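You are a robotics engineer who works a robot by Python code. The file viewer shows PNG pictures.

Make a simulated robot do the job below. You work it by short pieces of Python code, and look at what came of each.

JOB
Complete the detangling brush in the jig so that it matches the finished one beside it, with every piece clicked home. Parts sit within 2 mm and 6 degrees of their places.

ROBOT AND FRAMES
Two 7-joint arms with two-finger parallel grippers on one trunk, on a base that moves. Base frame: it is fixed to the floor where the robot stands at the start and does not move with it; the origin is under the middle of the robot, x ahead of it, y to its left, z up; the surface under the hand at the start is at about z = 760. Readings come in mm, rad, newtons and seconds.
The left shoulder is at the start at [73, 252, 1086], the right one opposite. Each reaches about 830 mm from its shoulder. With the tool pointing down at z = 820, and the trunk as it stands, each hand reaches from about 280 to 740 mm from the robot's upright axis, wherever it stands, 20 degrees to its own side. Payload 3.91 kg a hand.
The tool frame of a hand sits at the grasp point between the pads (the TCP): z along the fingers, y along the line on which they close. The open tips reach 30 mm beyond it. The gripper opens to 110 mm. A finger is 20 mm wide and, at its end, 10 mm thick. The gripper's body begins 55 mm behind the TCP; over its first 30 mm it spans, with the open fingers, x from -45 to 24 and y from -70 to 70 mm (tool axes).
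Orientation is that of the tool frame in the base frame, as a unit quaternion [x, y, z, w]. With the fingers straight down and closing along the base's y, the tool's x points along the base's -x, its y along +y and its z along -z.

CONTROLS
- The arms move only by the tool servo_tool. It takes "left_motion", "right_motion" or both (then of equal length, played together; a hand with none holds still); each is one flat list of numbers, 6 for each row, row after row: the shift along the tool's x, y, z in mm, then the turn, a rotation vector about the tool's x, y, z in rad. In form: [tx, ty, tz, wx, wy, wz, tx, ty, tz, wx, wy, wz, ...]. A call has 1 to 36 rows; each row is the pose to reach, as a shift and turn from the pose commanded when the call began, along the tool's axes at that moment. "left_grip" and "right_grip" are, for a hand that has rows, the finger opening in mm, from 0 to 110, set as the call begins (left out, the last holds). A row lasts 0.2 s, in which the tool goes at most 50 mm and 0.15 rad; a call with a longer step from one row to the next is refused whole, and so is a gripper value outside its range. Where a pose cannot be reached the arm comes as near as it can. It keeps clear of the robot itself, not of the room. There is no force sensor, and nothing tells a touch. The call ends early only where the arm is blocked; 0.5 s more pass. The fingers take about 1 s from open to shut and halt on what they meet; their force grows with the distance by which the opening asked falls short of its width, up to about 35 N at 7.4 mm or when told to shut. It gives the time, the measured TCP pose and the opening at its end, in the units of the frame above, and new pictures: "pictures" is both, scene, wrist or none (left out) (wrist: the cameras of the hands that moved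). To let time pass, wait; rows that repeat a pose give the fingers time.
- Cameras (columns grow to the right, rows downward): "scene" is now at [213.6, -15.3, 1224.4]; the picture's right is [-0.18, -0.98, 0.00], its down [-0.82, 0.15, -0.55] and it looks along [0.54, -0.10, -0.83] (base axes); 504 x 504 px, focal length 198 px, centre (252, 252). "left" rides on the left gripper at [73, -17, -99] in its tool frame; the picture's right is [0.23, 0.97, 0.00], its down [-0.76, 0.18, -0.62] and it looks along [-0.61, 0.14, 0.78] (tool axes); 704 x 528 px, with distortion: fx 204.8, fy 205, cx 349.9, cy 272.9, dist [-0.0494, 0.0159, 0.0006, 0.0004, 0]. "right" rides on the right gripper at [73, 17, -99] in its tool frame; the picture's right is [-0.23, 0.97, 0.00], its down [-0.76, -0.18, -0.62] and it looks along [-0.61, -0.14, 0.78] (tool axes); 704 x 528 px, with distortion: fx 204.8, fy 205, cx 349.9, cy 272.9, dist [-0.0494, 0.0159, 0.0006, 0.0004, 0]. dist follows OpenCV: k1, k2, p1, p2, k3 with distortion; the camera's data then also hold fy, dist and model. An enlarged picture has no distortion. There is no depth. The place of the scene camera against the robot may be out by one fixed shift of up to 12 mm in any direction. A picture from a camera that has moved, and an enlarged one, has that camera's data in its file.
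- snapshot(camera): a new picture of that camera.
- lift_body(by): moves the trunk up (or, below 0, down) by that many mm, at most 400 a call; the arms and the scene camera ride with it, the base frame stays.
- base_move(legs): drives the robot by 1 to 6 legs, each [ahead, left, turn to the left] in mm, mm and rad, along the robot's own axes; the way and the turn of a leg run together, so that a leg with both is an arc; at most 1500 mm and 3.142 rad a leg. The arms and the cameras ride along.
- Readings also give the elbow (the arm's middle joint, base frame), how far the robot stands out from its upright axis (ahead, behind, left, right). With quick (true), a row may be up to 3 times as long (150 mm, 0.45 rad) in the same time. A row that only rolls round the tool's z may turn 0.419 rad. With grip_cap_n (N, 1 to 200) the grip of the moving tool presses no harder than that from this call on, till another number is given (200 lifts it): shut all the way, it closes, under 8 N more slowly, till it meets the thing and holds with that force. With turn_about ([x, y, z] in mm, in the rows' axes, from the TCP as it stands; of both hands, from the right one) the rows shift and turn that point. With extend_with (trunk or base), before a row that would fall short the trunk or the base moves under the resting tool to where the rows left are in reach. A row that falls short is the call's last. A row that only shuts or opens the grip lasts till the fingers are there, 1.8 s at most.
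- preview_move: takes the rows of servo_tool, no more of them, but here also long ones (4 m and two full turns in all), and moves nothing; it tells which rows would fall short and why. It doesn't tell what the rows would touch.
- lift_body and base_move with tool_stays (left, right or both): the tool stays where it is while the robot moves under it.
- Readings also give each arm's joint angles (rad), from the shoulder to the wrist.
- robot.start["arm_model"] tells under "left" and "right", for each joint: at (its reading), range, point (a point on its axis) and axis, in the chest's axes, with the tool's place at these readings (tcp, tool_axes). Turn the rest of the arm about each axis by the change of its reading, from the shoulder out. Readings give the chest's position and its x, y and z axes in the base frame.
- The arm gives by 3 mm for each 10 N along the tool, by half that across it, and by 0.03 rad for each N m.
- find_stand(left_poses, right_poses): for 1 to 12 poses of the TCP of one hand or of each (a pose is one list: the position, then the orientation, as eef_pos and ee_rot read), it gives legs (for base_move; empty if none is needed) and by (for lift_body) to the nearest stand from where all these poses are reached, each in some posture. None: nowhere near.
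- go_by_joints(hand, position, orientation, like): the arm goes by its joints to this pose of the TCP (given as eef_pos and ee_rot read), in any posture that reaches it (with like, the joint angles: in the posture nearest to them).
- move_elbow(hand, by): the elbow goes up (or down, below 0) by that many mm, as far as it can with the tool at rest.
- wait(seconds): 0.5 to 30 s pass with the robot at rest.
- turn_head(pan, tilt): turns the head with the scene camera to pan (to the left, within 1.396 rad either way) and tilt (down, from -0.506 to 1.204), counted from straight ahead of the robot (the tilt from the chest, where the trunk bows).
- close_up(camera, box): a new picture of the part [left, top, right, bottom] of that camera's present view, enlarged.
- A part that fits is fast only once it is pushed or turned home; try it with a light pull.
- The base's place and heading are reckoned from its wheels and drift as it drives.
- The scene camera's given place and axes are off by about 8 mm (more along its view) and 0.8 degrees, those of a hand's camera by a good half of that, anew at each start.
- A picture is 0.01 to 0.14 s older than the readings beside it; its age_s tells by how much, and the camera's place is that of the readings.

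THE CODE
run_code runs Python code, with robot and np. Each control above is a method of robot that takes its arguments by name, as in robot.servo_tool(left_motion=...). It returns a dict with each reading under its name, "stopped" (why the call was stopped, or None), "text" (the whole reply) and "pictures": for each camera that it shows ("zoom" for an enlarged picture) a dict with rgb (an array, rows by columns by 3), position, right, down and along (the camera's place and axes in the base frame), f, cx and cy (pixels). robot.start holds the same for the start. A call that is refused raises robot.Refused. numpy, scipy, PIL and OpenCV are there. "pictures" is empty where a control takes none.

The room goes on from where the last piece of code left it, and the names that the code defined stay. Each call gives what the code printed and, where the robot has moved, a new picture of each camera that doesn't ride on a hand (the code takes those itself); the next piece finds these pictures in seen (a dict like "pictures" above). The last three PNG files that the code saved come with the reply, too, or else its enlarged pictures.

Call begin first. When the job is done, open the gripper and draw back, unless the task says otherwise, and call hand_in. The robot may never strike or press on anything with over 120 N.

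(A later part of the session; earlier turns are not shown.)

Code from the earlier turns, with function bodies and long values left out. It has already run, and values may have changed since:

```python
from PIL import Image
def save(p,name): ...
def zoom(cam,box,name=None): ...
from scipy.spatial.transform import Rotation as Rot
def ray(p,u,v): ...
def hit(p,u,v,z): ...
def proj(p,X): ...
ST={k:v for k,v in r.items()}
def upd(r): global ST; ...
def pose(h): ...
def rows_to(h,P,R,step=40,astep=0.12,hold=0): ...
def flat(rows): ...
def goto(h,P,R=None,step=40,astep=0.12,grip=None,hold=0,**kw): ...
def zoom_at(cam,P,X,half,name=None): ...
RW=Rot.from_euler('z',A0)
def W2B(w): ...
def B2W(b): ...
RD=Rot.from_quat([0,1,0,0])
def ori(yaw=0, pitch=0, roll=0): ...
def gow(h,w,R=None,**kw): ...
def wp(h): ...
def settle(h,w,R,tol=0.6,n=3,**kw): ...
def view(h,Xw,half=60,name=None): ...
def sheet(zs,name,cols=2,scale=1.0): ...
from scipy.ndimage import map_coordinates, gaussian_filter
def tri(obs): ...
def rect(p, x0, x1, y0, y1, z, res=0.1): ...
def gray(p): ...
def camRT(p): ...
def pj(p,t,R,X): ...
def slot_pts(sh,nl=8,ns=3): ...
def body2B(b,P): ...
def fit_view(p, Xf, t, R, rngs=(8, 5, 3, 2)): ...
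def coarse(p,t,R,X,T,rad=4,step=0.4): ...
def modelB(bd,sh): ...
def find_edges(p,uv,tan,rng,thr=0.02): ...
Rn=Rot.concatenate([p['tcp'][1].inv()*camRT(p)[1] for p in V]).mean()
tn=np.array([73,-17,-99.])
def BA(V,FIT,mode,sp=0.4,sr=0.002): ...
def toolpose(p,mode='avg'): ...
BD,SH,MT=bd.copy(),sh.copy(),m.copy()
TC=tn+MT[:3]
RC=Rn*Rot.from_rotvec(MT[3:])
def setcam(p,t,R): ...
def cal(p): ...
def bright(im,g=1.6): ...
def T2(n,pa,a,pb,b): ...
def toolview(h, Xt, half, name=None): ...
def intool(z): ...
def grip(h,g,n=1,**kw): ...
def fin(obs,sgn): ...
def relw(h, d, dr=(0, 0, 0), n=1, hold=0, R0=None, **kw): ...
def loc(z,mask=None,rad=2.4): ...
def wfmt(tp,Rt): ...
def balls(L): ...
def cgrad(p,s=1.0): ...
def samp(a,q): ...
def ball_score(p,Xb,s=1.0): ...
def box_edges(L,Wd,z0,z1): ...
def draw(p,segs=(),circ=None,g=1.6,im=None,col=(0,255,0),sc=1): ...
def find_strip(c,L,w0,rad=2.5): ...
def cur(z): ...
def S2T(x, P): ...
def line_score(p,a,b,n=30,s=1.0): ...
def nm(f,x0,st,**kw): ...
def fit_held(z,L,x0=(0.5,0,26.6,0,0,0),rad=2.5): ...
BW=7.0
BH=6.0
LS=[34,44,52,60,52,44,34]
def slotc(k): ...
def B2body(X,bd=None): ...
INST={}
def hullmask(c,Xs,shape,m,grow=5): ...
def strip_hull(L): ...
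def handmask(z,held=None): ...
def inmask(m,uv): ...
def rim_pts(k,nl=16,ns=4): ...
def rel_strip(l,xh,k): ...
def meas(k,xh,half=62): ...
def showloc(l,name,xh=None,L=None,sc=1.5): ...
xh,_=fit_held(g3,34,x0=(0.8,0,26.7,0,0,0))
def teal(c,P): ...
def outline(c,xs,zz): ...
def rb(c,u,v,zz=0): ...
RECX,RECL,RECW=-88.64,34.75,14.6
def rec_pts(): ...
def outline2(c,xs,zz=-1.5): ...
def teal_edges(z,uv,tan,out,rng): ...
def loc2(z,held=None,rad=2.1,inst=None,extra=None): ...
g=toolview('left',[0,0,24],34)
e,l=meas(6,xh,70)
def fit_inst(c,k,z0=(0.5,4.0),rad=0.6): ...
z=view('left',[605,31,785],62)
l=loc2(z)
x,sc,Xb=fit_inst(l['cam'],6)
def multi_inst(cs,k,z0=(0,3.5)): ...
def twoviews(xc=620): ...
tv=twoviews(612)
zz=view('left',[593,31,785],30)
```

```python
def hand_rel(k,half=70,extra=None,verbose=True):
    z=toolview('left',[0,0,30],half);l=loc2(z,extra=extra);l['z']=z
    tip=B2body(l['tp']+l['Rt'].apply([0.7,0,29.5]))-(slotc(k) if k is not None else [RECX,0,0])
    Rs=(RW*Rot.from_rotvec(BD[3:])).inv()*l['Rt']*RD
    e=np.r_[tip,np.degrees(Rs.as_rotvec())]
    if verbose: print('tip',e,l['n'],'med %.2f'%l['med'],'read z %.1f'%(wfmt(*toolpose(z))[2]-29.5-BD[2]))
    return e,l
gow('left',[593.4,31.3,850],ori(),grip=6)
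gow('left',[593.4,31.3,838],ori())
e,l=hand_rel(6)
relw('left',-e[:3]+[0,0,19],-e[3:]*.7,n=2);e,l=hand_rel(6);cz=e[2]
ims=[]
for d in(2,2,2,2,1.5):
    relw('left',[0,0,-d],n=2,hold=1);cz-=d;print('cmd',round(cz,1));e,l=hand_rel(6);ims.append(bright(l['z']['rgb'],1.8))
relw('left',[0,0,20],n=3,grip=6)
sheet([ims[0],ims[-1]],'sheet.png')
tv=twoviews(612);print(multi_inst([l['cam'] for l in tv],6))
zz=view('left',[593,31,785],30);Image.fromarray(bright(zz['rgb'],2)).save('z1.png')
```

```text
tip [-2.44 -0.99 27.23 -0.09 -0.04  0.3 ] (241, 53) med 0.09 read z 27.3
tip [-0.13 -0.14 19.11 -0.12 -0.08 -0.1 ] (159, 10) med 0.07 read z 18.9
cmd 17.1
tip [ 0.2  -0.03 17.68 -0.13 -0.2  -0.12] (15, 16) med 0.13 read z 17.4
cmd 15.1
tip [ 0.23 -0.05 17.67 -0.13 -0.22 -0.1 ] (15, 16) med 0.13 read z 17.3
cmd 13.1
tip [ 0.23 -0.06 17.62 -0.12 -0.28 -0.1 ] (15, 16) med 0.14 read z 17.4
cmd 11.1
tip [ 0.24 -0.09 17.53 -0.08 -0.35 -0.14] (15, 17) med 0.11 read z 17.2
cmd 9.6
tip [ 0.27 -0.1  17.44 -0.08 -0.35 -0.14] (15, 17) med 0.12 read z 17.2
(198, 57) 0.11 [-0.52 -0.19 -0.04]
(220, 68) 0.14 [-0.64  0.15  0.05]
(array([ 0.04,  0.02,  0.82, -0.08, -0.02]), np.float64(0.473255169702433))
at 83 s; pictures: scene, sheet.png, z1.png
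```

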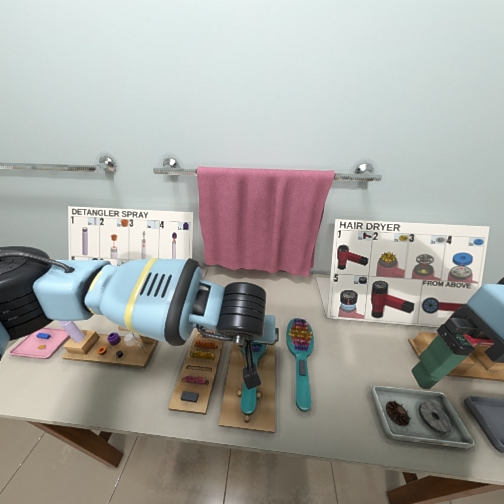

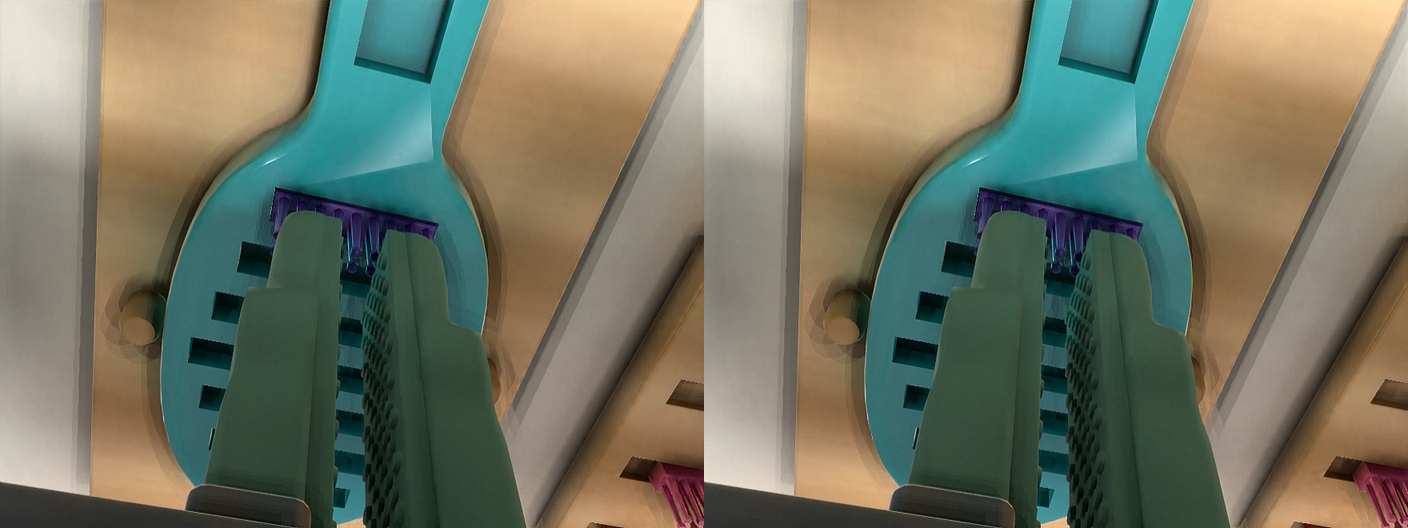

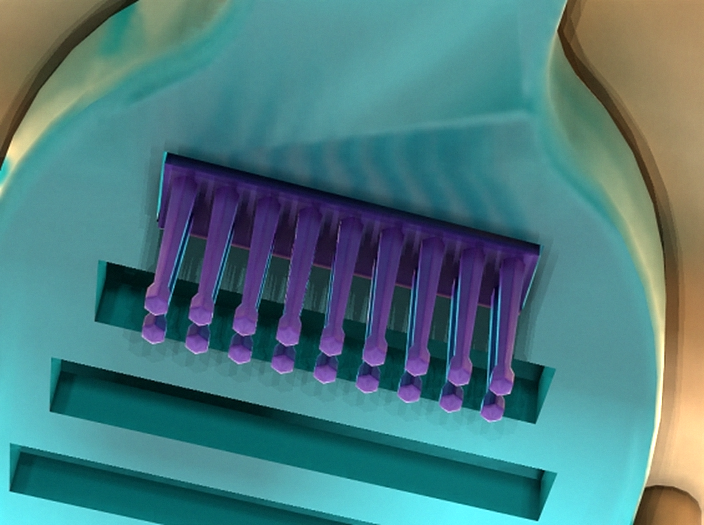

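```python
INST[6]=(0,0,.85)
gow('left',[593.4,31.3,850],ori(),grip=44)
gow('left',[593.4,31.3,835],ori())
e,l=hand_rel(6)
relw('left',-e[:3]+[0,0,6],-e[3:]*.7,n=3);e,l=hand_rel(6)
grip('left',0,grip_cap_n=2);print(ST['left_finger_gap'])
grip('left',0,n=3);print(ST['left_finger_gap'])
e,l=hand_rel(6);p1=toolview('left',[0,0,24],40);print(fit_held(p1,34,x0=(0.7,0,29.5+e[2]-.85,0,0,0)))
relw('left',[0,0,3.5],n=3);print(ST['left_finger_gap'])
e,l=hand_rel(6);p2=toolview('left',[0,0,24],40);print(fit_held(p2,34,x0=(0.7,0,29.5+e[2]-.85,0,0,0)))
sheet([bright(p1['rgb'],1.8),bright(p2['rgb'],1.8)],'sheet.png')
```

```text
tip [-1.11 -1.02 23.62  0.15 -0.31 -0.11] (237, 60) med 0.08 read z 22.6
tip [ 0.04 -0.72  5.73  0.14 -0.31  0.26] (192, 12) med 0.06 read z 5.7
31.9
31.9
tip [-0.22 -0.08  5.73  0.17 -0.3   0.22] (141, 5) med 0.06 read z 5.4
(array([ 0.3 ,  0.18, 34.62, -0.09,  0.  , -0.04]), np.float64(0.5308748261082266))
31.9
tip [ 6.06 -0.58  4.98 -1.13 -0.81 -0.9 ] (126, 5) med 0.52 read z 8.5
(array([ 0.47, -0.07, 34.34,  0.72,  0.  ,  0.41]), np.float64(0.5283686664059839))
at 90 s; pictures: scene, sheet.png
```

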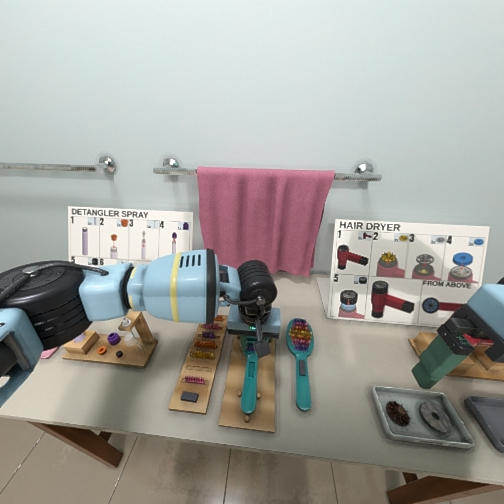

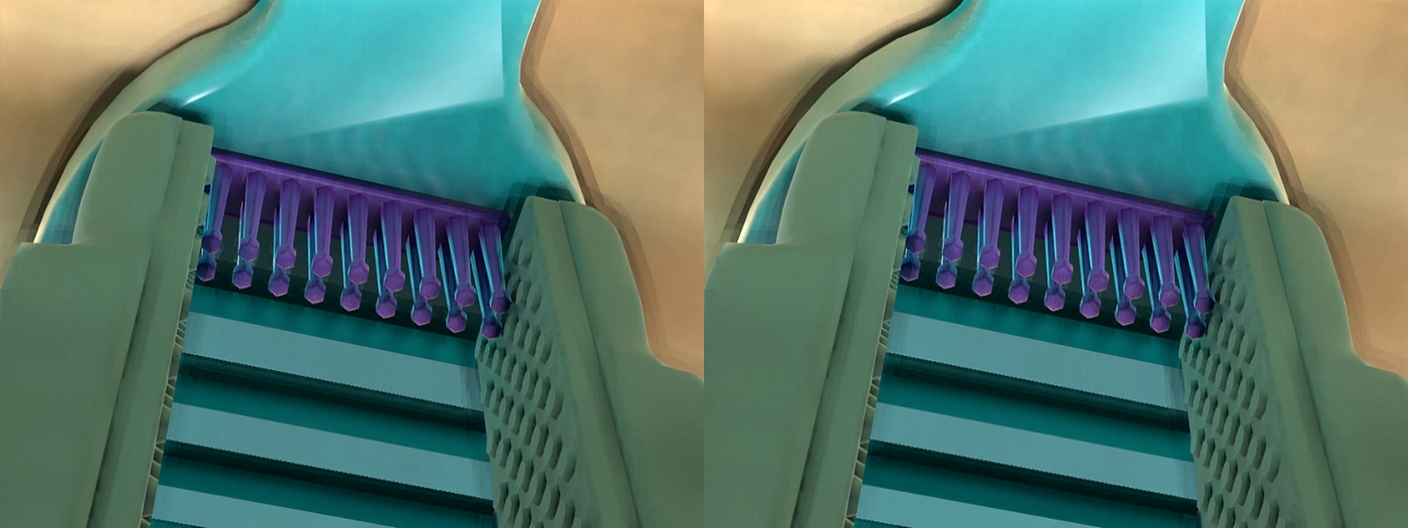

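```python
relw('left',[0,0,-3.7],n=4); grip('left',44); relw('left',[0,0,25],n=3,grip=44); grip('left',100)
relw('left',[35,10,10])
z=view('left',[625,31,785],66);l=loc2(z);l['z']=z;print(l['n'],l['med'],l['dread'],wfmt(l['tp'],l['Rt'])-cur(z));print(fit_inst(l['cam'],6,(0,3))[:2])
showloc(l,'z1.png')
# next: far purple strip
gow('left',[625,156.5,850],ori(),grip=46);gow('left',[625,156.5,830],ori())
z=view('left',[625,156.6,783],45);c=cal(z);print(cur(z))
x,im=find_strip(c,34,[625,156.3,775.2]);print(x);Image.fromarray(im).save('z2.png')
```

```text
(240, 68) 0.06438010213822452 [-0.44  0.62 -0.38] [-0.4   0.62 -0.35  0.02 -0.02 -0.03]
(array([ 0.01,  0.07,  1.17,  0.05, -0.11]), np.float64(0.5052829767701461))
[624.87 154.49 830.89  -0.1   -0.08   0.07]
[626.67 157.08  -0.11]
at 96 s; pictures: scene, z1.png, z2.png
```

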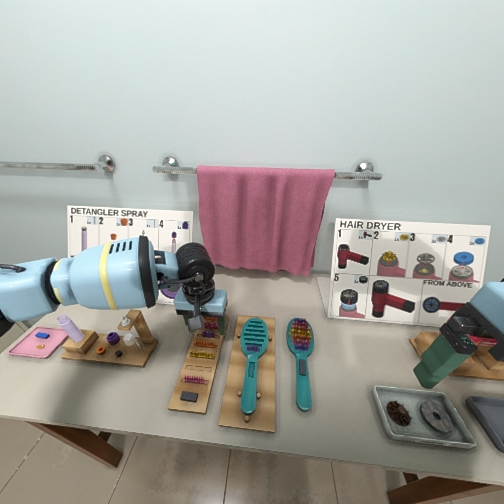

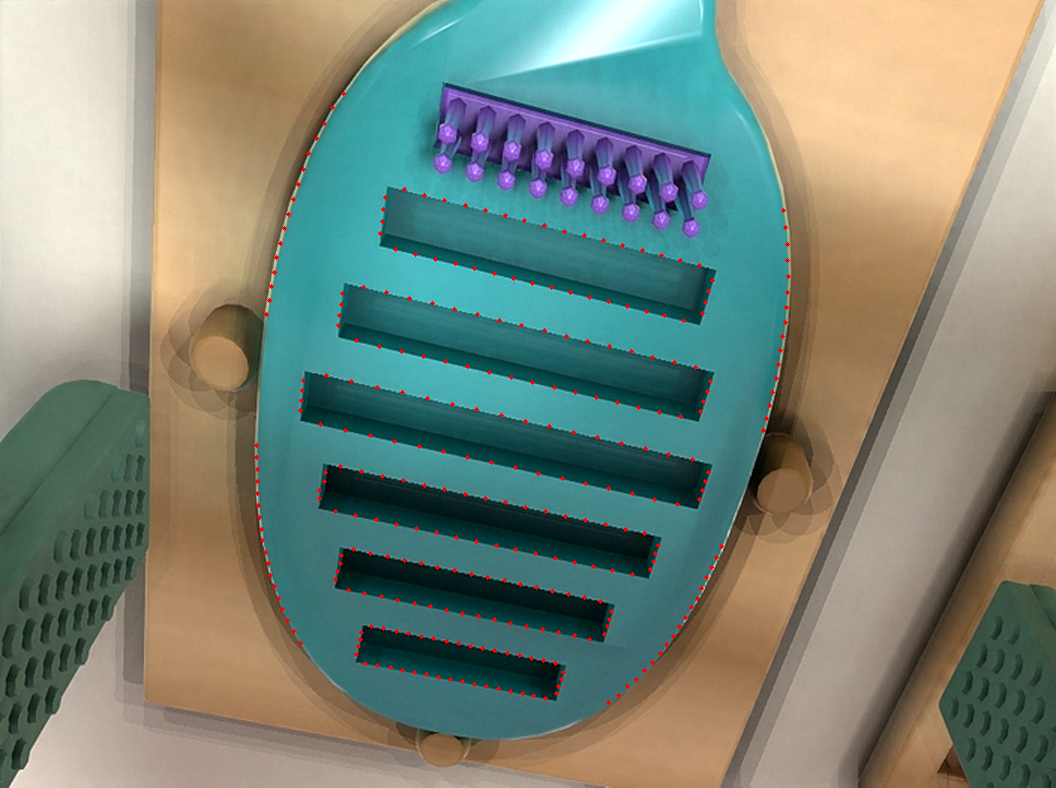

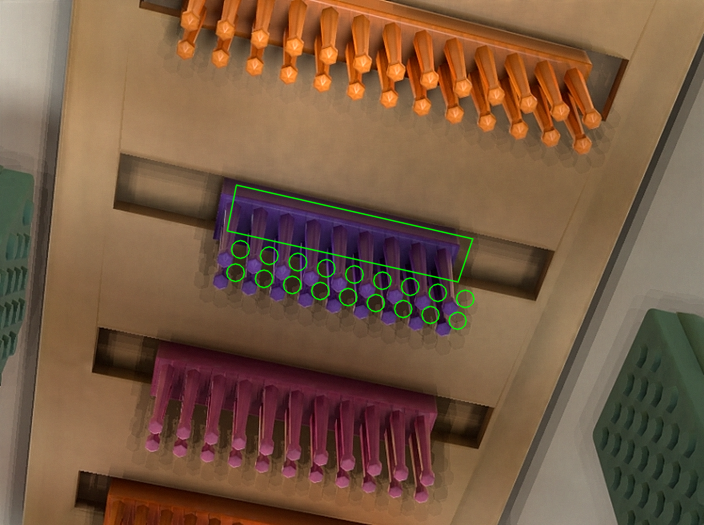

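```python
def ball_score2(p,Xb,s=1.0):
    # edge score plus colour evenness of the ball centres
    im=p.setdefault('_lc',gaussian_filter(np.log(p['rgb'].astype(float)+12),(1.5,1.5,0)))
    v=samp(im,proj(p,Xb));ch=v-v.mean(1,keepdims=True)
    return ball_score(p,Xb,s)+0.25*np.linalg.norm(ch,axis=1).mean()-0.5*np.linalg.norm(v-np.median(v,0),axis=1).mean()
def find_strip(c,L,w0,rx=3.5,ry=3.0):
    B=balls(L)
    def X(x): return W2B(Rot.from_euler('z',x[2],degrees=True).apply(B)+[x[0],x[1],w0[2]])
    best=max(((ball_score2(c,X([w0[0]+dx,w0[1]+dy,0]),1.5),w0[0]+dx,w0[1]+dy) for dx in np.arange(-rx,rx+.01,.3) for dy in np.arange(-ry,ry+.01,.3)))
    x=nm(lambda x:-ball_score(c,X(x)),[best[1],best[2],0],[.2,.2,.5]).x;Rr=Rot.from_euler('z',x[2],degrees=True)
    segs=[(W2B(Rr.apply(a)+[x[0],x[1],w0[2]]),W2B(Rr.apply(b)+[x[0],x[1],w0[2]])) for a,b in box_edges(L,BW,0,0)[:4]]
    return x,draw(c,segs,X(x))
grip('left',44,grip_cap_n=15);print(ST['left_finger_gap'])
z=view('left',[627,156,783],45);c=cal(z);print(cur(z))
x,im=find_strip(c,34,[627,156,775.2]);print(x);Image.fromarray(im).save('z2.png')
```

```text
45.4
[624.95 154.41 830.83  -0.1   -0.07   0.07]
[628.15 155.43   0.08]
at 97 s; pictures: scene, z2.png
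```

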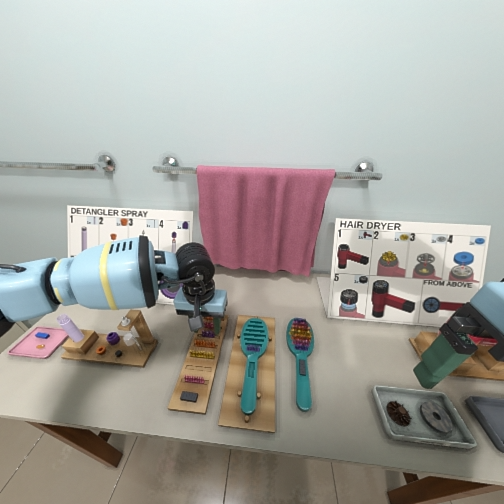

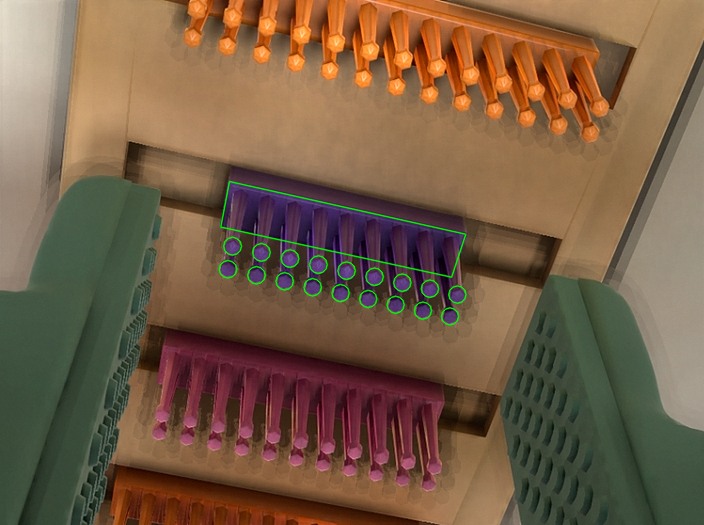

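```python
def pick(L,x,w,zt=27.2):
    # x: strip estimate (x,y,yaw), w: present pose
    relw('left',np.array([x[0]+0.7,x[1],807])-w[:3],np.array([0,0,x[2]*0.5])-w[3:]*0.7,n=3,grip=L+8)
    g=toolview('left',[0,0,27],36+(L-34)*0.45);h,sc=fit_held(g,L,x0=(0.7,0,31.8,0,0,0),rad=2.5);print('hover',h,sc,cur(g))
    assert 29<h[2]<35
    relw('left',[-(h[0]-0.7)*0.8,h[1]*0.8,-(h[2]-zt)],n=2)
    g=toolview('left',[0,0,24],36+(L-34)*0.45);h,sc=fit_held(g,L,x0=(0.7,0,zt,0,0,0));print('low',h,sc,cur(g))
    if h[2]>zt+0.8:
        relw('left',[0,0,-(h[2]-zt)],n=2)
    grip('left',0,grip_cap_n=15);print('gap',ST['left_finger_gap'])
    assert abs(ST['left_finger_gap']-(L-0.7))<1.0
    relw('left',[0,0,8],n=3); relw('left',[0,0,37],n=3)
    return h
def held(L,h0):
    res=[]
    g=toolview('left',[0,0,24],34+(L-34)*0.55);h,sc=fit_held(g,L,x0=(h0[0],0,h0[2],0,0,0));c=intool(g)
    h2=h.copy();h2[3]*=0.5;h2[5]*=0.5
    # check bottom edge of the bar
    ds=np.arange(-1,1,0.03);s=[line_score(c,*S2T(h2,np.array([[-3.5+d,-L/2+2,-BH],[-3.5+d,L/2-2,-BH]]))) for d in ds]
    print('held',h,round(sc,3),'bottom edge off %.2f'%ds[np.argmax(s)])
    return h2,draw(c,[(S2T(h2,a),S2T(h2,b)) for a,b in box_edges(L,BW,-BH,0)[:5]],S2T(h2,balls(L)),g=1.8)
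def over(k,dz=850):
    w=B2W(body2B(BD,slotc(k)[None])[0]);gow('left',[w[0]+0.7,w[1],dz],ori())
h=pick(34,x,cur(z))
over(0,848)
xh,im=held(34,h)
e,l=meas(0,xh,70);showloc(l,'z1.png',xh,34);Image.fromarray(im).save('z2.png')
```

```text
hover [ 1.67  0.44 32.75 -0.9   0.    0.57] 0.33453458694237875 [627.58 157.76 807.81   0.23   0.03   0.07]
low [ 0.81 -0.3  28.71 -0.57  0.   -0.14] 0.33116868447919084 [627.64 158.33 803.09   0.21  -0.02   0.05]
gap 33.3
held [ 0.09  0.44 26.97 -1.31  0.   -1.11] 0.469 bottom edge off 0.14
err [ 0.26 -1.   33.03  0.5   0.13  0.57] n (136, 35) med 0.08 dread [-0.61 -0.57 -0.4 ]
at 104 s; pictures: scene, z1.png, z2.png
```

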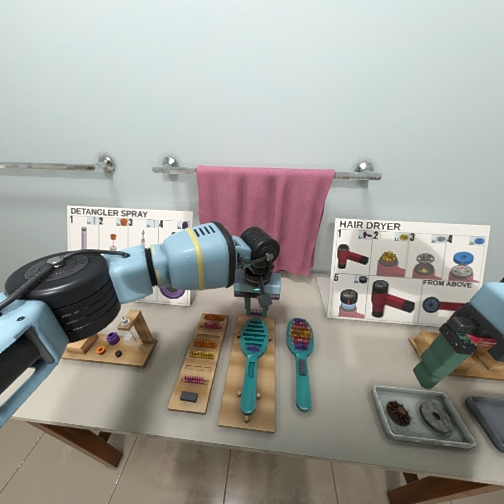

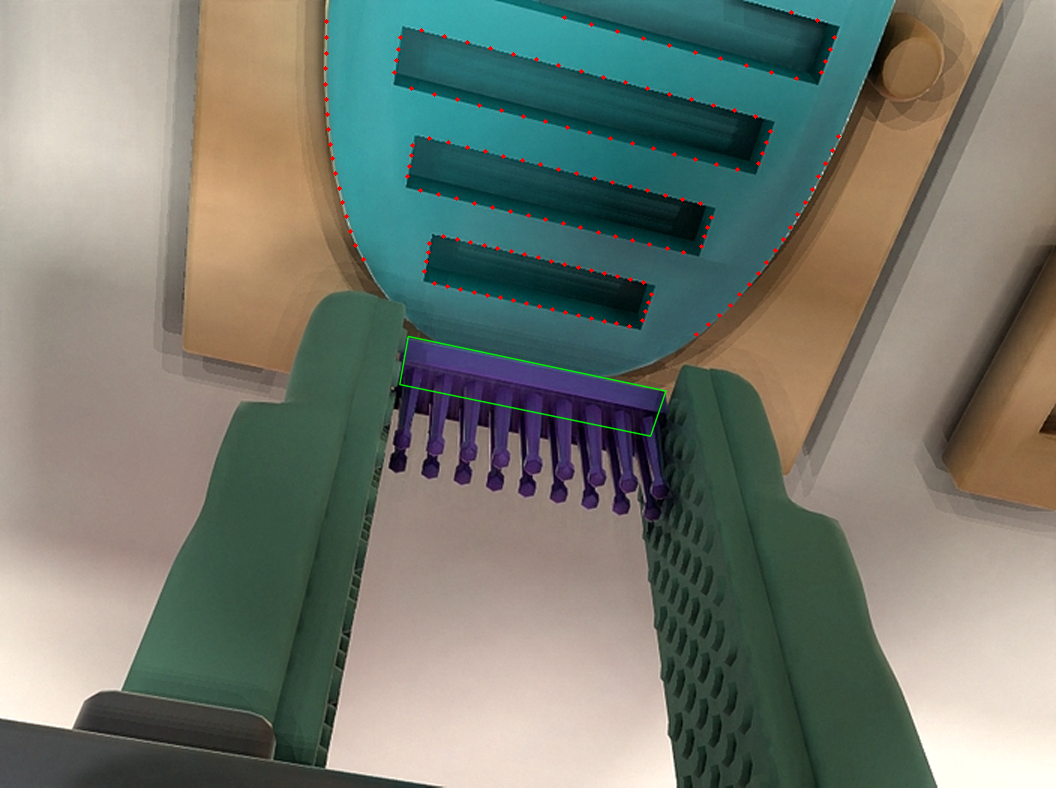

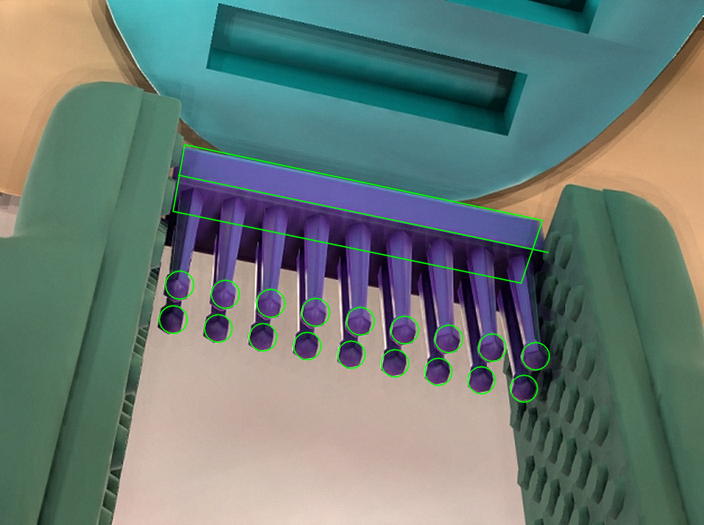

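```python
def fit_free(z,L,x0,rx=3.0,ry=3.5):
    c=intool(z);B=balls(L);x0=np.array(x0,float)
    P=lambda v:S2T(np.r_[v[:3],0,0,v[3]],B)
    cand=sorted(((ball_score2(c,P([x0[0]+dx,x0[1]+dy,x0[2],0]),1.5),dx,dy) for dx in np.arange(-rx,rx+.01,.25) for dy in np.arange(-ry,ry+.01,.25)),reverse=True)
    b=cand[0]
    s=nm(lambda v:-ball_score(c,P(v),1.5),[x0[0]+b[1],x0[1]+b[2],x0[2],0],[.2,.2,.5,.4])
    s=nm(lambda v:-ball_score(c,P(v),1.0),s.x,[.1,.1,.3,.3])
    return np.r_[s.x[:3],0,0,s.x[3]],-s.fun
def held(L,h0):
    g=toolview('left',[0,0,24],34+(L-34)*0.55);c=intool(g);B=balls(L)
    h,sc=fit_free(g,L,(h0[0],0.05,h0[2]),rx=2.5,ry=0.3)
    def f(v):
        x=np.r_[v[:3],0,v[3],v[4]];ln=lambda xx,zz:line_score(c,*S2T(x,np.array([[xx,-L/2+2,zz],[xx,L/2-2,zz]])))
        return -ball_score(c,S2T(x,B))-0.5*ln(-3.5,-BH)+3e-4*v[3]**2+0.01*v[4]**2
    best=min((nm(f,[h[0]+np.radians(t)*15*s_,h[1],h[2],t,0],[.1,.1,.2,.4,.2]) for t,s_ in((0,0),(1.5,1),(-1.5,1),(3,1),(-3,1))),key=lambda s:s.fun)
    v=best.x;h2=np.r_[v[:3],0,v[3],v[4]]
    print('held',h,'->',h2,round(sc,3),round(-best.fun,3))
    return h2,draw(c,[(S2T(h2,a),S2T(h2,b)) for a,b in box_edges(L,BW,-BH,0)[:5]],S2T(h2,B),g=1.8)
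def insert(k,xh,half=70,tol=0.25):
    e,l=meas(k,xh,half)
    relw('left',-e[:3]+[0,0,10],-e[3:]*.7,n=3);e,l=meas(k,xh,half)
    relw('left',-e[:3]*[.8,.8,1]+[0,0,4],-e[3:]*.5*(np.abs(e[3:])>0.25),n=2);e,l=meas(k,xh,half)
    relw('left',-e[:3]*[.8,.8,1]+[0,0,1.2],n=2);e,l=meas(k,xh,half)
    for i in range(5):
        if abs(e[0])<tol and abs(e[1])<tol+.08 and abs(e[5])*np.pi/180*LS[k]/2<0.2: break
        dr=np.array([0,0,-e[5]*.8*(abs(e[5])>0.2)])
        relw('left',[0,0,3],n=1);relw('left',-e[:3]*[.7,.7,1]+[0,0,1.2-3],dr,n=2);e,l=meas(k,xh,half)
    else:
        print('not aligned');return False,l
    relw('left',[-e[0]*.3,-e[1]*.3,-e[2]-2.3],n=3);e,l=meas(k,xh,half)
    return e[2]<-1.4,l
xh,im=held(34,xh)
ok,l=insert(0,xh);print(ok)
g=toolview('left',[0,0,24],34)
sheet([im,bright(g['rgb'],2)],'sheet.png');showloc(l,'z1.png')
```

```text
held [ 0.16  0.09 26.84  0.    0.   -0.09] -> [ 0.05  0.08 26.87  0.   -0.4  -0.4 ] 0.462 0.706
err [ 0.34 -1.43 33.14 -0.16 -0.28  0.41] n (136, 35) med 0.08 dread [-0.63 -0.58 -0.41]
err [-0.85  1.05  9.67 -0.26 -0.32 -0.01] n (124, 29) med 0.10 dread [-0.8   0.68 -0.23]
err [-0.24 -0.21  3.42  0.26 -0.52 -0.15] n (127, 27) med 0.13 dread [-2.68  0.66 -0.67]
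err [-0.19  0.18  2.29  0.08 -0.35 -0.13] n (119, 27) med 0.11 dread [-1.03  0.61 -0.31]
err [ 0.3   0.32 -2.38  0.07 -0.36 -0.27] n (107, 26) med 0.12 dread [-1.21  0.62 -0.55]
True
at 107 s; pictures: scene, sheet.png, z1.png
```

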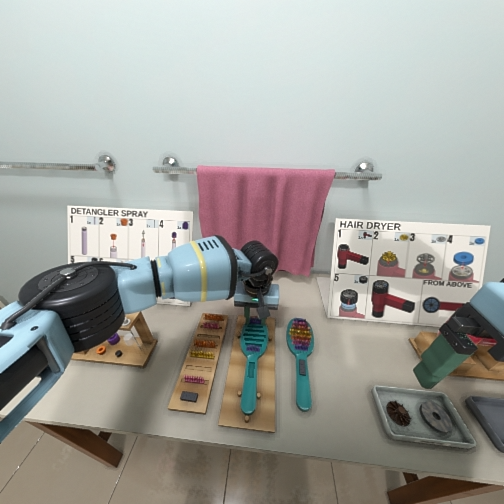

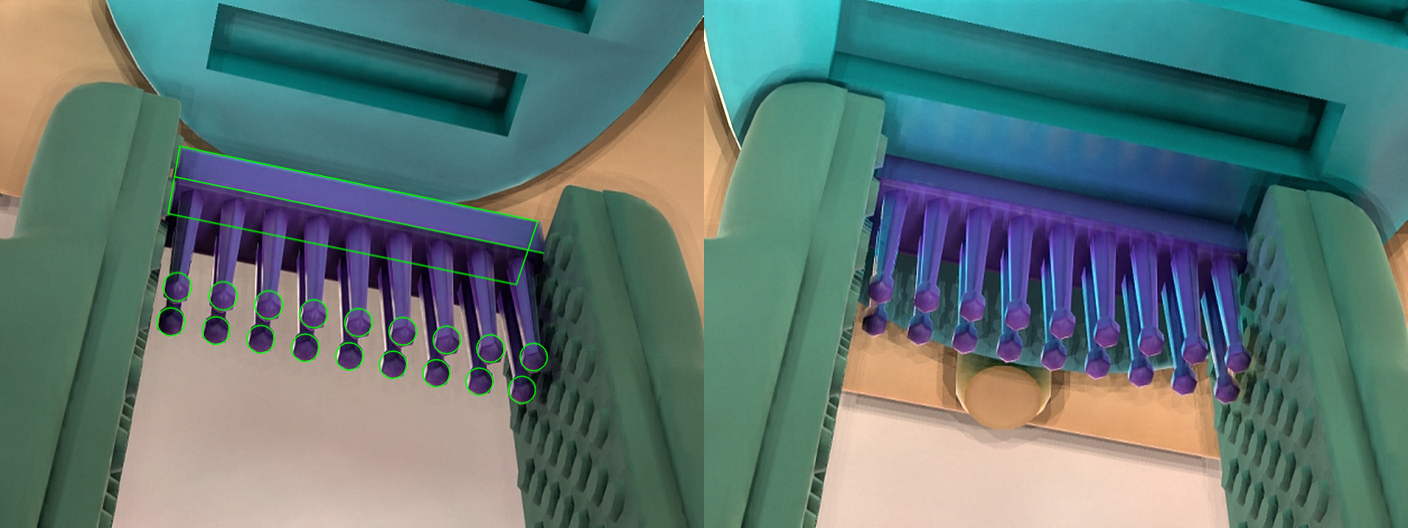

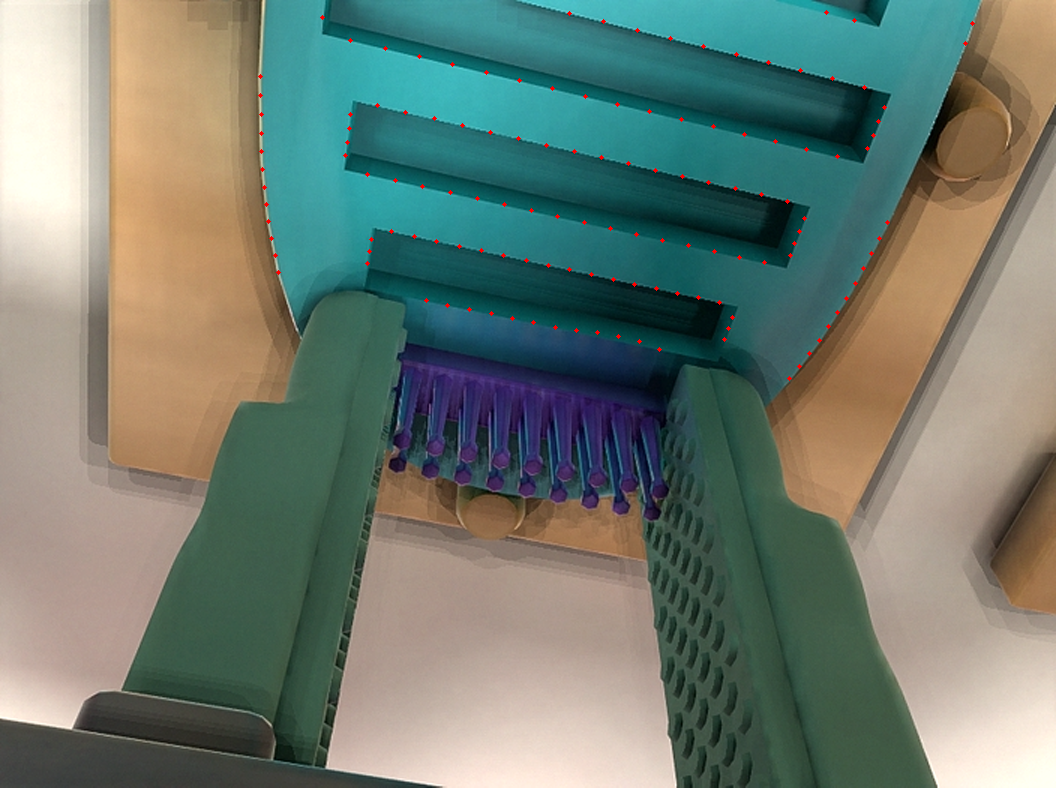

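```python
def loc_from(z,l0):
    # localise starting from an earlier fix rather than from the readings
    z2=dict(z);t,R=camRT(l0['cam']);Rt=R*RC.inv();tp=t-Rt.apply(TC)
    z2=setcam(z2,tp+Rt.apply(tn),Rt*Rn);z2['tcp']=(tp,Rt);return loc2(z2)
def tipof(l,k): return B2body(l['tp']+l['Rt'].apply([0.7,0,29.5]))-(slotc(k) if k is not None else [RECX,0,0])
def release(k):
    L=LS[k];grip('left',L+9);INST[k]=(0,0,1.0)
    relw('left',[0,0,27],n=3,grip=L+9);grip('left',min(L+40,100))
    e,l=hand_rel(k);x,sc,Xb=fit_inst(l['cam'],k,(0,4));print('resting',x,round(sc,2))
    return e,l,x
def press(k,e,depth=8.0):
    L=LS[k];grip('left',max(6,L-30))
    relw('left',-e[:3]+[0,0,20.5],-e[3:]*.6*(np.abs(e[3:])>0.3),n=2);e,l=hand_rel(k)
    assert abs(e[0])<2 and abs(e[1])<2 and abs(e[2]-20.5)<2
    relw('left',[-e[0]*.6,-e[1]*.6,17.0-e[2]],n=3)
    relw('left',[0,0,-(depth-.7)],n=5,hold=3);e,l=hand_rel(k);im=bright(l['z']['rgb'],1.8)
    relw('left',[0,0,depth+11],n=3);grip('left',min(L+40,100))
    e,l=hand_rel(k);x,sc,Xb=fit_inst(l['cam'],k,(0,3));print('pressed',x,round(sc,2))
    return e,l,draw(l['cam'],[],None,g=1.8),im
def pull(k,e):
    L=LS[k];grip('left',L+8)
    relw('left',-e[:3]+[0,0,20],n=2);e,l=hand_rel(k)
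    assert abs(e[0])<2 and abs(e[1])<2.2
    relw('left',-e[:3]*[.7,.7,1]+[0,0,6],n=3);e,l=hand_rel(k)
    if abs(e[1])>0.6: relw('left',[0,-e[1]*.8,0])
    grip('left',0,grip_cap_n=2);grip('left',0,n=3);g0=ST['left_finger_gap']
    e,l=hand_rel(k);z0=cur(l['z'])[2];p1=toolview('left',[0,0,27],50)
    relw('left',[0,0,3.2],n=3,hold=1)
    z=toolview('left',[0,0,30],70);l2=loc_from(z,l);p2=toolview('left',[0,0,27],50)
    h1,_=fit_free(p1,L,(0.7-e[0]*-1*0,0,29.5+e[2]-1),1.5,0.8);h2,_=fit_free(p2,L,h1,1.5,0.8)
    print('PULL gap',g0,ST['left_finger_gap'],'hand rose %.1f'%(cur(z)[2]-z0),'| hand vs brush %.2f'%(tipof(l2,k)[2]-e[2]),'| strip vs hand',h2[:3]-h1[:3])
    relw('left',[0,0,-3.4],n=4);grip('left',L+8,grip_cap_n=15);relw('left',[0,0,32],n=3,grip=L+8)
    return bright(p1['rgb'],1.8),bright(p2['rgb'],1.8)
e,l,x=release(0)
if x[2]<2.0:
    e,l,i1,i2=press(0,e)
    i3,i4=pull(0,e)
    sheet([i2,i1,i3,i4],'sheet.png')
else: showloc(l,'z1.png')
```

```text
tip [-0.5   0.03 27.67  0.27  0.14 -0.37] (99, 36) med 0.08 read z 28.2
resting [ 0.21  0.03  0.33 -0.48 -0.32] 0.43
tip [-0.13  1.14 20.39  0.18  0.14 -0.03] (102, 35) med 0.10 read z 21.2
tip [ 0.12 -0.04 17.24  0.13 -0.05 -0.13] (103, 34) med 0.09 read z 17.5
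tip [-0.11  0.58 28.54  0.23  0.09 -0.09] (98, 36) med 0.09 read z 28.9
pressed [ 0.28  0.04  0.47  0.15 -0.04] 0.43
tip [ 0.03 -0.58 20.63  0.2   0.07 -0.11] (103, 30) med 0.10 read z 20.3
tip [-0.32 -1.72  5.39  0.11 -0.02 -0.2 ] (110, 25) med 0.12 read z 5.7
tip [ 0.16 -0.03  5.57  0.05 -0.05 -0.24] (108, 29) med 0.11 read z 5.2
PULL gap 31.6 31.6 hand rose 3.3 | hand vs brush 0.09 | strip vs hand [ 0.06 -0.01 -0.03]
at 130 s; pictures: scene, sheet.png
```

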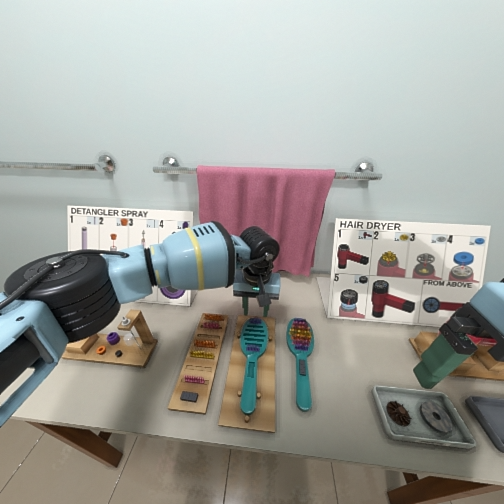

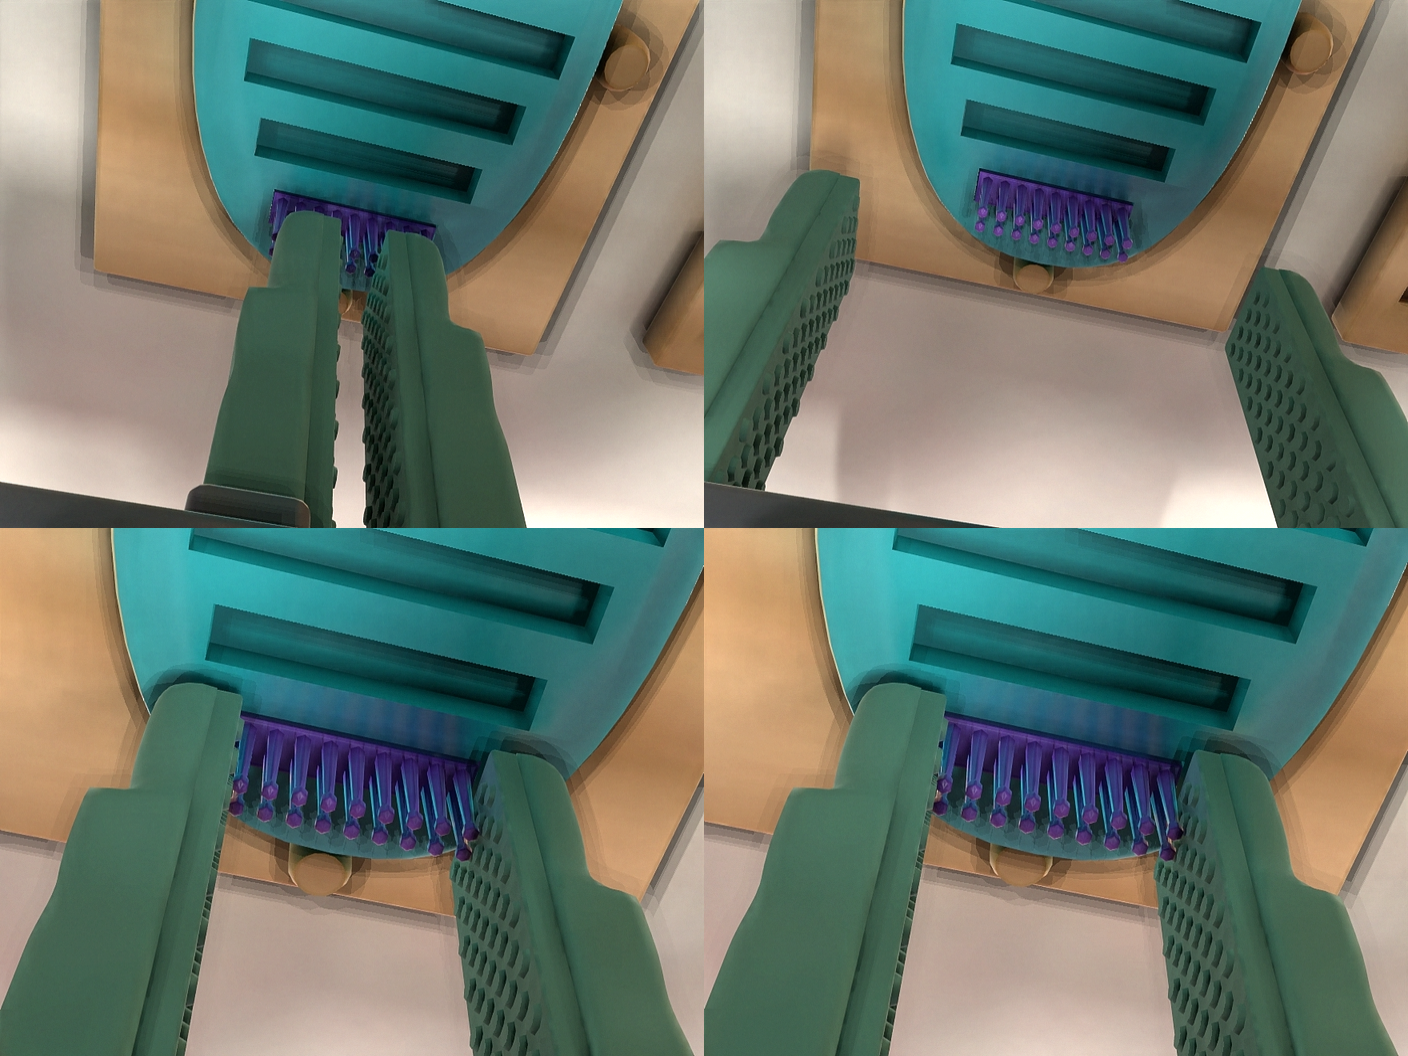

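```python
def hover(L,xy):
    p=B2W(pose('left')[0])
    if p[2]<845: relw('left',[0,0,848-p[2]])
    gow('left',[xy[0],xy[1],848],ori(),grip=L+12);gow('left',[xy[0],xy[1],830],ori())
    z=view('left',[xy[0],xy[1],783],45+(L-34)*0.3);c=cal(z);w=cur(z);print('at',w)
    x,im=find_strip(c,L,[xy[0],xy[1],775.0]);print('strip',x);return x,w,im
def pick(L,x,w,zt=27.2):
    hf=36+(L-34)*0.5;ims=[]
    relw('left',np.array([x[0]+0.7,x[1],813])-w[:3],np.array([0,0,x[2]*0.5])-w[3:]*0.7*(np.abs(w[3:])>.25),n=3,grip=L+10)
    g=toolview('left',[0,0,30],hf);h,sc=fit_free(g,L,(0.7,0,cur(g)[2]-775.0));print('hover',h,round(sc,2),cur(g))
    assert 35<h[2]<41.5 and abs(h[1])<3.2
    relw('left',[-(h[0]-0.7)*0.8,h[1]*0.8,-(h[2]-zt-3)],n=2)
    g=toolview('left',[0,0,26],hf);h,sc=fit_free(g,L,(0.7,0,zt+3),2,2);print('low',h,round(sc,2),cur(g))
    assert abs(h[2]-zt-3)<2.2
    relw('left',[-(h[0]-0.7)*0.6,h[1]*0.6,-(h[2]-zt)],n=2)
    g=toolview('left',[0,0,24],hf);h,sc=fit_free(g,L,(0.7,0,zt),2,2);print('low',h,round(sc,2),cur(g))
    if h[2]>zt+0.8: relw('left',[0,0,-(h[2]-zt)],n=2)
    grip('left',0,grip_cap_n=15);print('gap',ST['left_finger_gap'])
    assert abs(ST['left_finger_gap']-(L-0.7))<1.0
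    relw('left',[0,0,8],n=3); relw('left',[0,0,37],n=3)
    h[2]=zt
    return h
x,w,im=hover(44,[656.3,155.5]);Image.fromarray(im).save('z1.png')
```

```text
at [656.85 157.02 828.82  -0.09  -0.05   0.09]
strip [656.05 156.35  -0.27]
at 132 s; pictures: scene, z1.png
```

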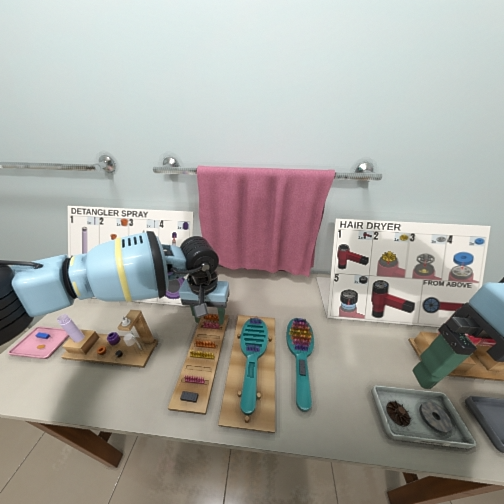

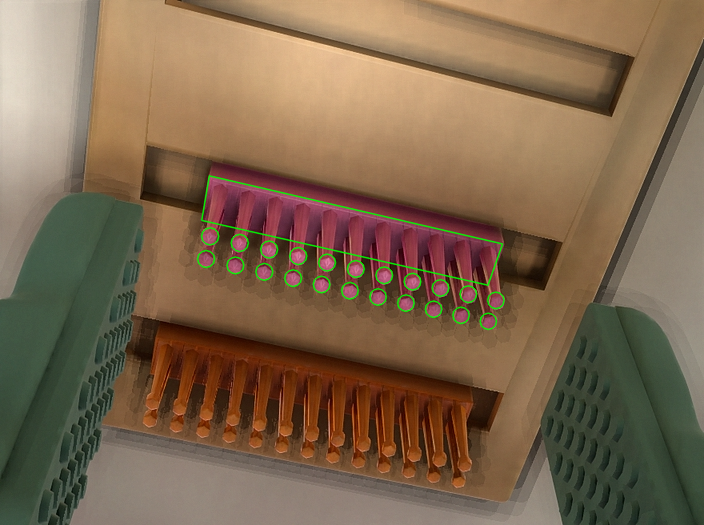

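```python
h=pick(44,x,w)
over(1,848)
xh,im=held(44,h)
e,l=meas(1,xh,70);showloc(l,'z1.png',xh,44);Image.fromarray(im).save('z2.png')
```

```text
hover [ 1.09  1.19 37.39  0.    0.    0.2 ] 0.43 [656.22 154.89 813.71  -0.08   0.04   0.09]
low [ 0.79  0.23 30.3   0.    0.    0.11] 0.42 [655.56 155.4  806.7   -0.07  -0.01   0.06]
low [ 0.3  -0.   26.62  0.    0.    0.17] 0.41 [655.59 156.77 803.2   -0.05  -0.01   0.12]
gap 43.4
held [ 0.31 -0.15 26.7   0.    0.    0.28] -> [-0.03 -0.13 26.78  0.   -1.07  0.15] 0.37 0.708
err [ 0.58  0.08 33.3  -0.13 -1.33 -0.2 ] n (134, 31) med 0.07 dread [-1.39 -1.17  0.42]
at 139 s; pictures: scene, z1.png, z2.png
```

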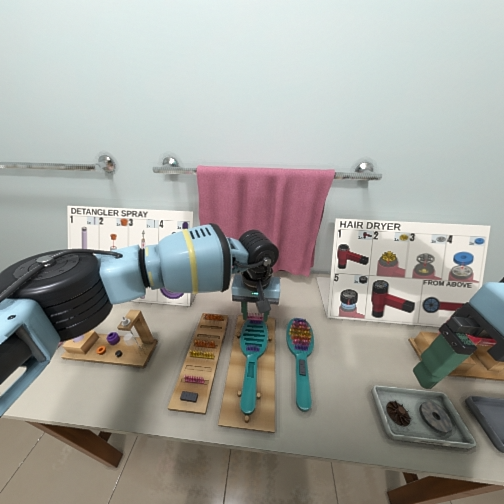

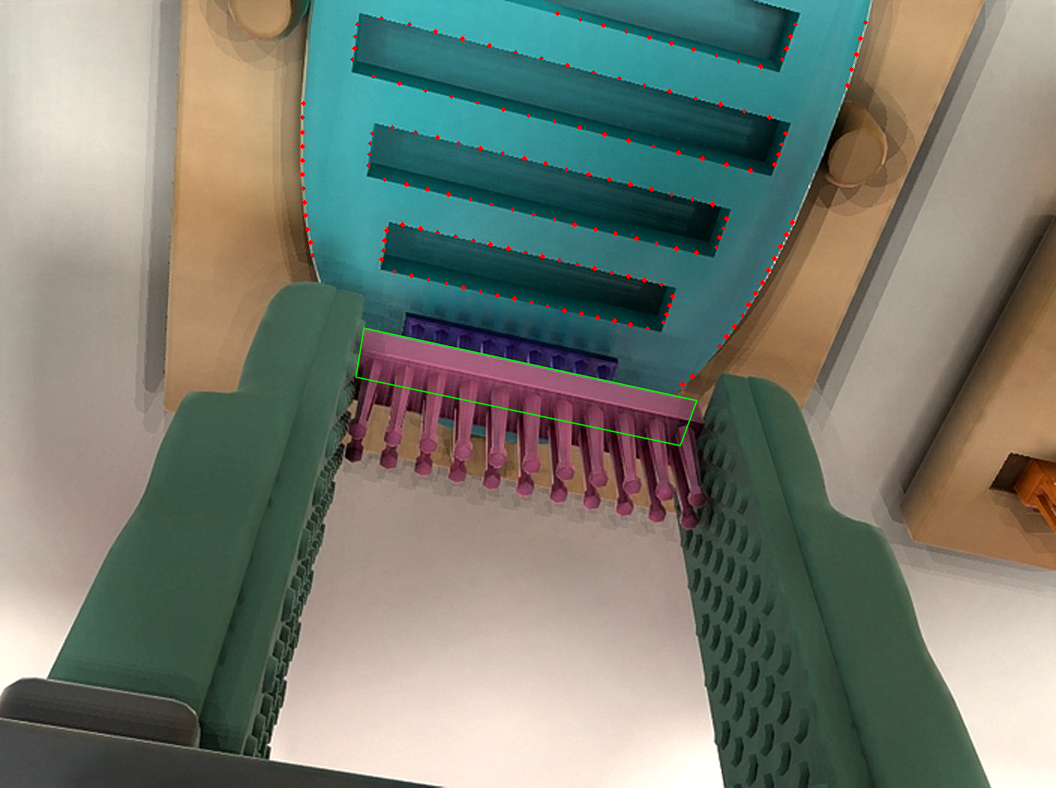

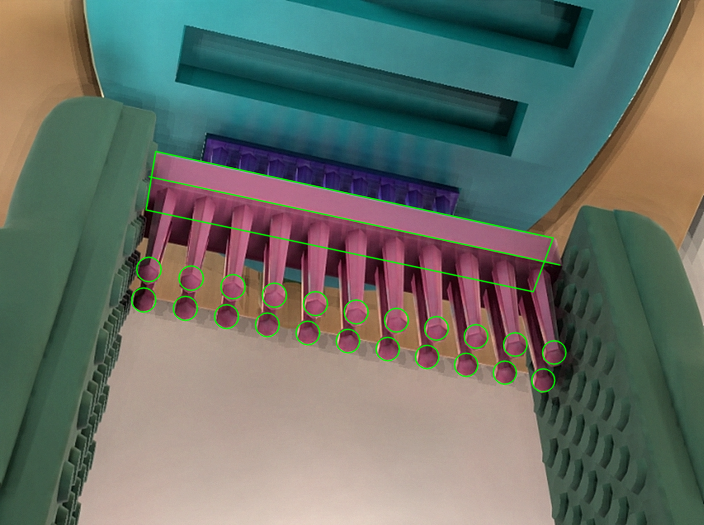

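```python
def finish(k,xh,half=70):
    xh=xh.copy();xh[1]=0.08
    ok,l=insert(k,xh,half);print('inserted',ok)
    g=toolview('left',[0,0,24],34+(LS[k]-34)*0.55);i0=bright(g['rgb'],1.8)
    if not ok:
        Image.fromarray(i0).save('z2.png');showloc(l,'z1.png',xh,LS[k]);return False
    e,l,x=release(k)
    if x[2]>2.0:
        Image.fromarray(i0).save('z2.png');showloc(l,'z1.png');return False
    e,l,i1,i2=press(k,e)
    i3,i4=pull(k,e)
    sheet([i0,i2,i3,i4],'sheet.png');return True
finish(1,xh)
```

```text
err [ 0.58  0.29 33.3  -0.13 -1.34 -0.19] n (134, 31) med 0.07 dread [-1.4  -1.2   0.42]
err [-0.82 -0.34  9.66 -0.31 -0.8  -0.21] n (127, 20) med 0.09 dread [-1.02 -1.12 -0.94]
err [-0.97 -0.7   4.27  0.09 -0.3  -0.2 ] n (125, 20) med 0.11 dread [-2.21  0.27  0.25]
err [-0.09 -0.02  1.12  0.11 -0.24 -0.24] n (110, 20) med 0.13 dread [-1.86 -0.02 -1.02]
err [-0.1  -0.25 -1.85  0.16 -0.26 -0.21] n (110, 20) med 0.12 dread [-0.68  0.17 -0.12]
inserted True
tip [-1.04  0.09 28.58  0.21  0.82 -0.02] (102, 43) med 0.09 read z 28.7
resting [-0.29  0.04  1.16  0.16 -0.02] 0.61
tip [ 0.27 -0.33 19.98  0.16  0.36 -0.03] (102, 30) med 0.10 read z 20.1
tip [ 0.31 -0.21 17.3  -0.07  0.18 -0.  ] (104, 32) med 0.10 read z 18.2
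tip [ 0.51 -0.06 28.4   0.17  0.59  0.04] (98, 42) med 0.10 read z 28.3
pressed [-0.3   0.09  0.99  0.07 -0.08] 0.6
tip [-0.48  0.79 20.27  0.15  0.58  0.02] (104, 29) med 0.10 read z 20.4
tip [-0.26 -0.28  5.3   0.02  0.55 -0.04] (110, 19) med 0.10 read z 5.7
tip [-0.32  0.07  5.13  0.03  0.57 -0.02] (110, 20) med 0.11 read z 5.8
PULL gap 41.5 41.5 hand rose 3.8 | hand vs brush 3.83 | strip vs hand [ 0.03 -0.01 -0.06]
at 164 s; pictures: scene, sheet.png
```

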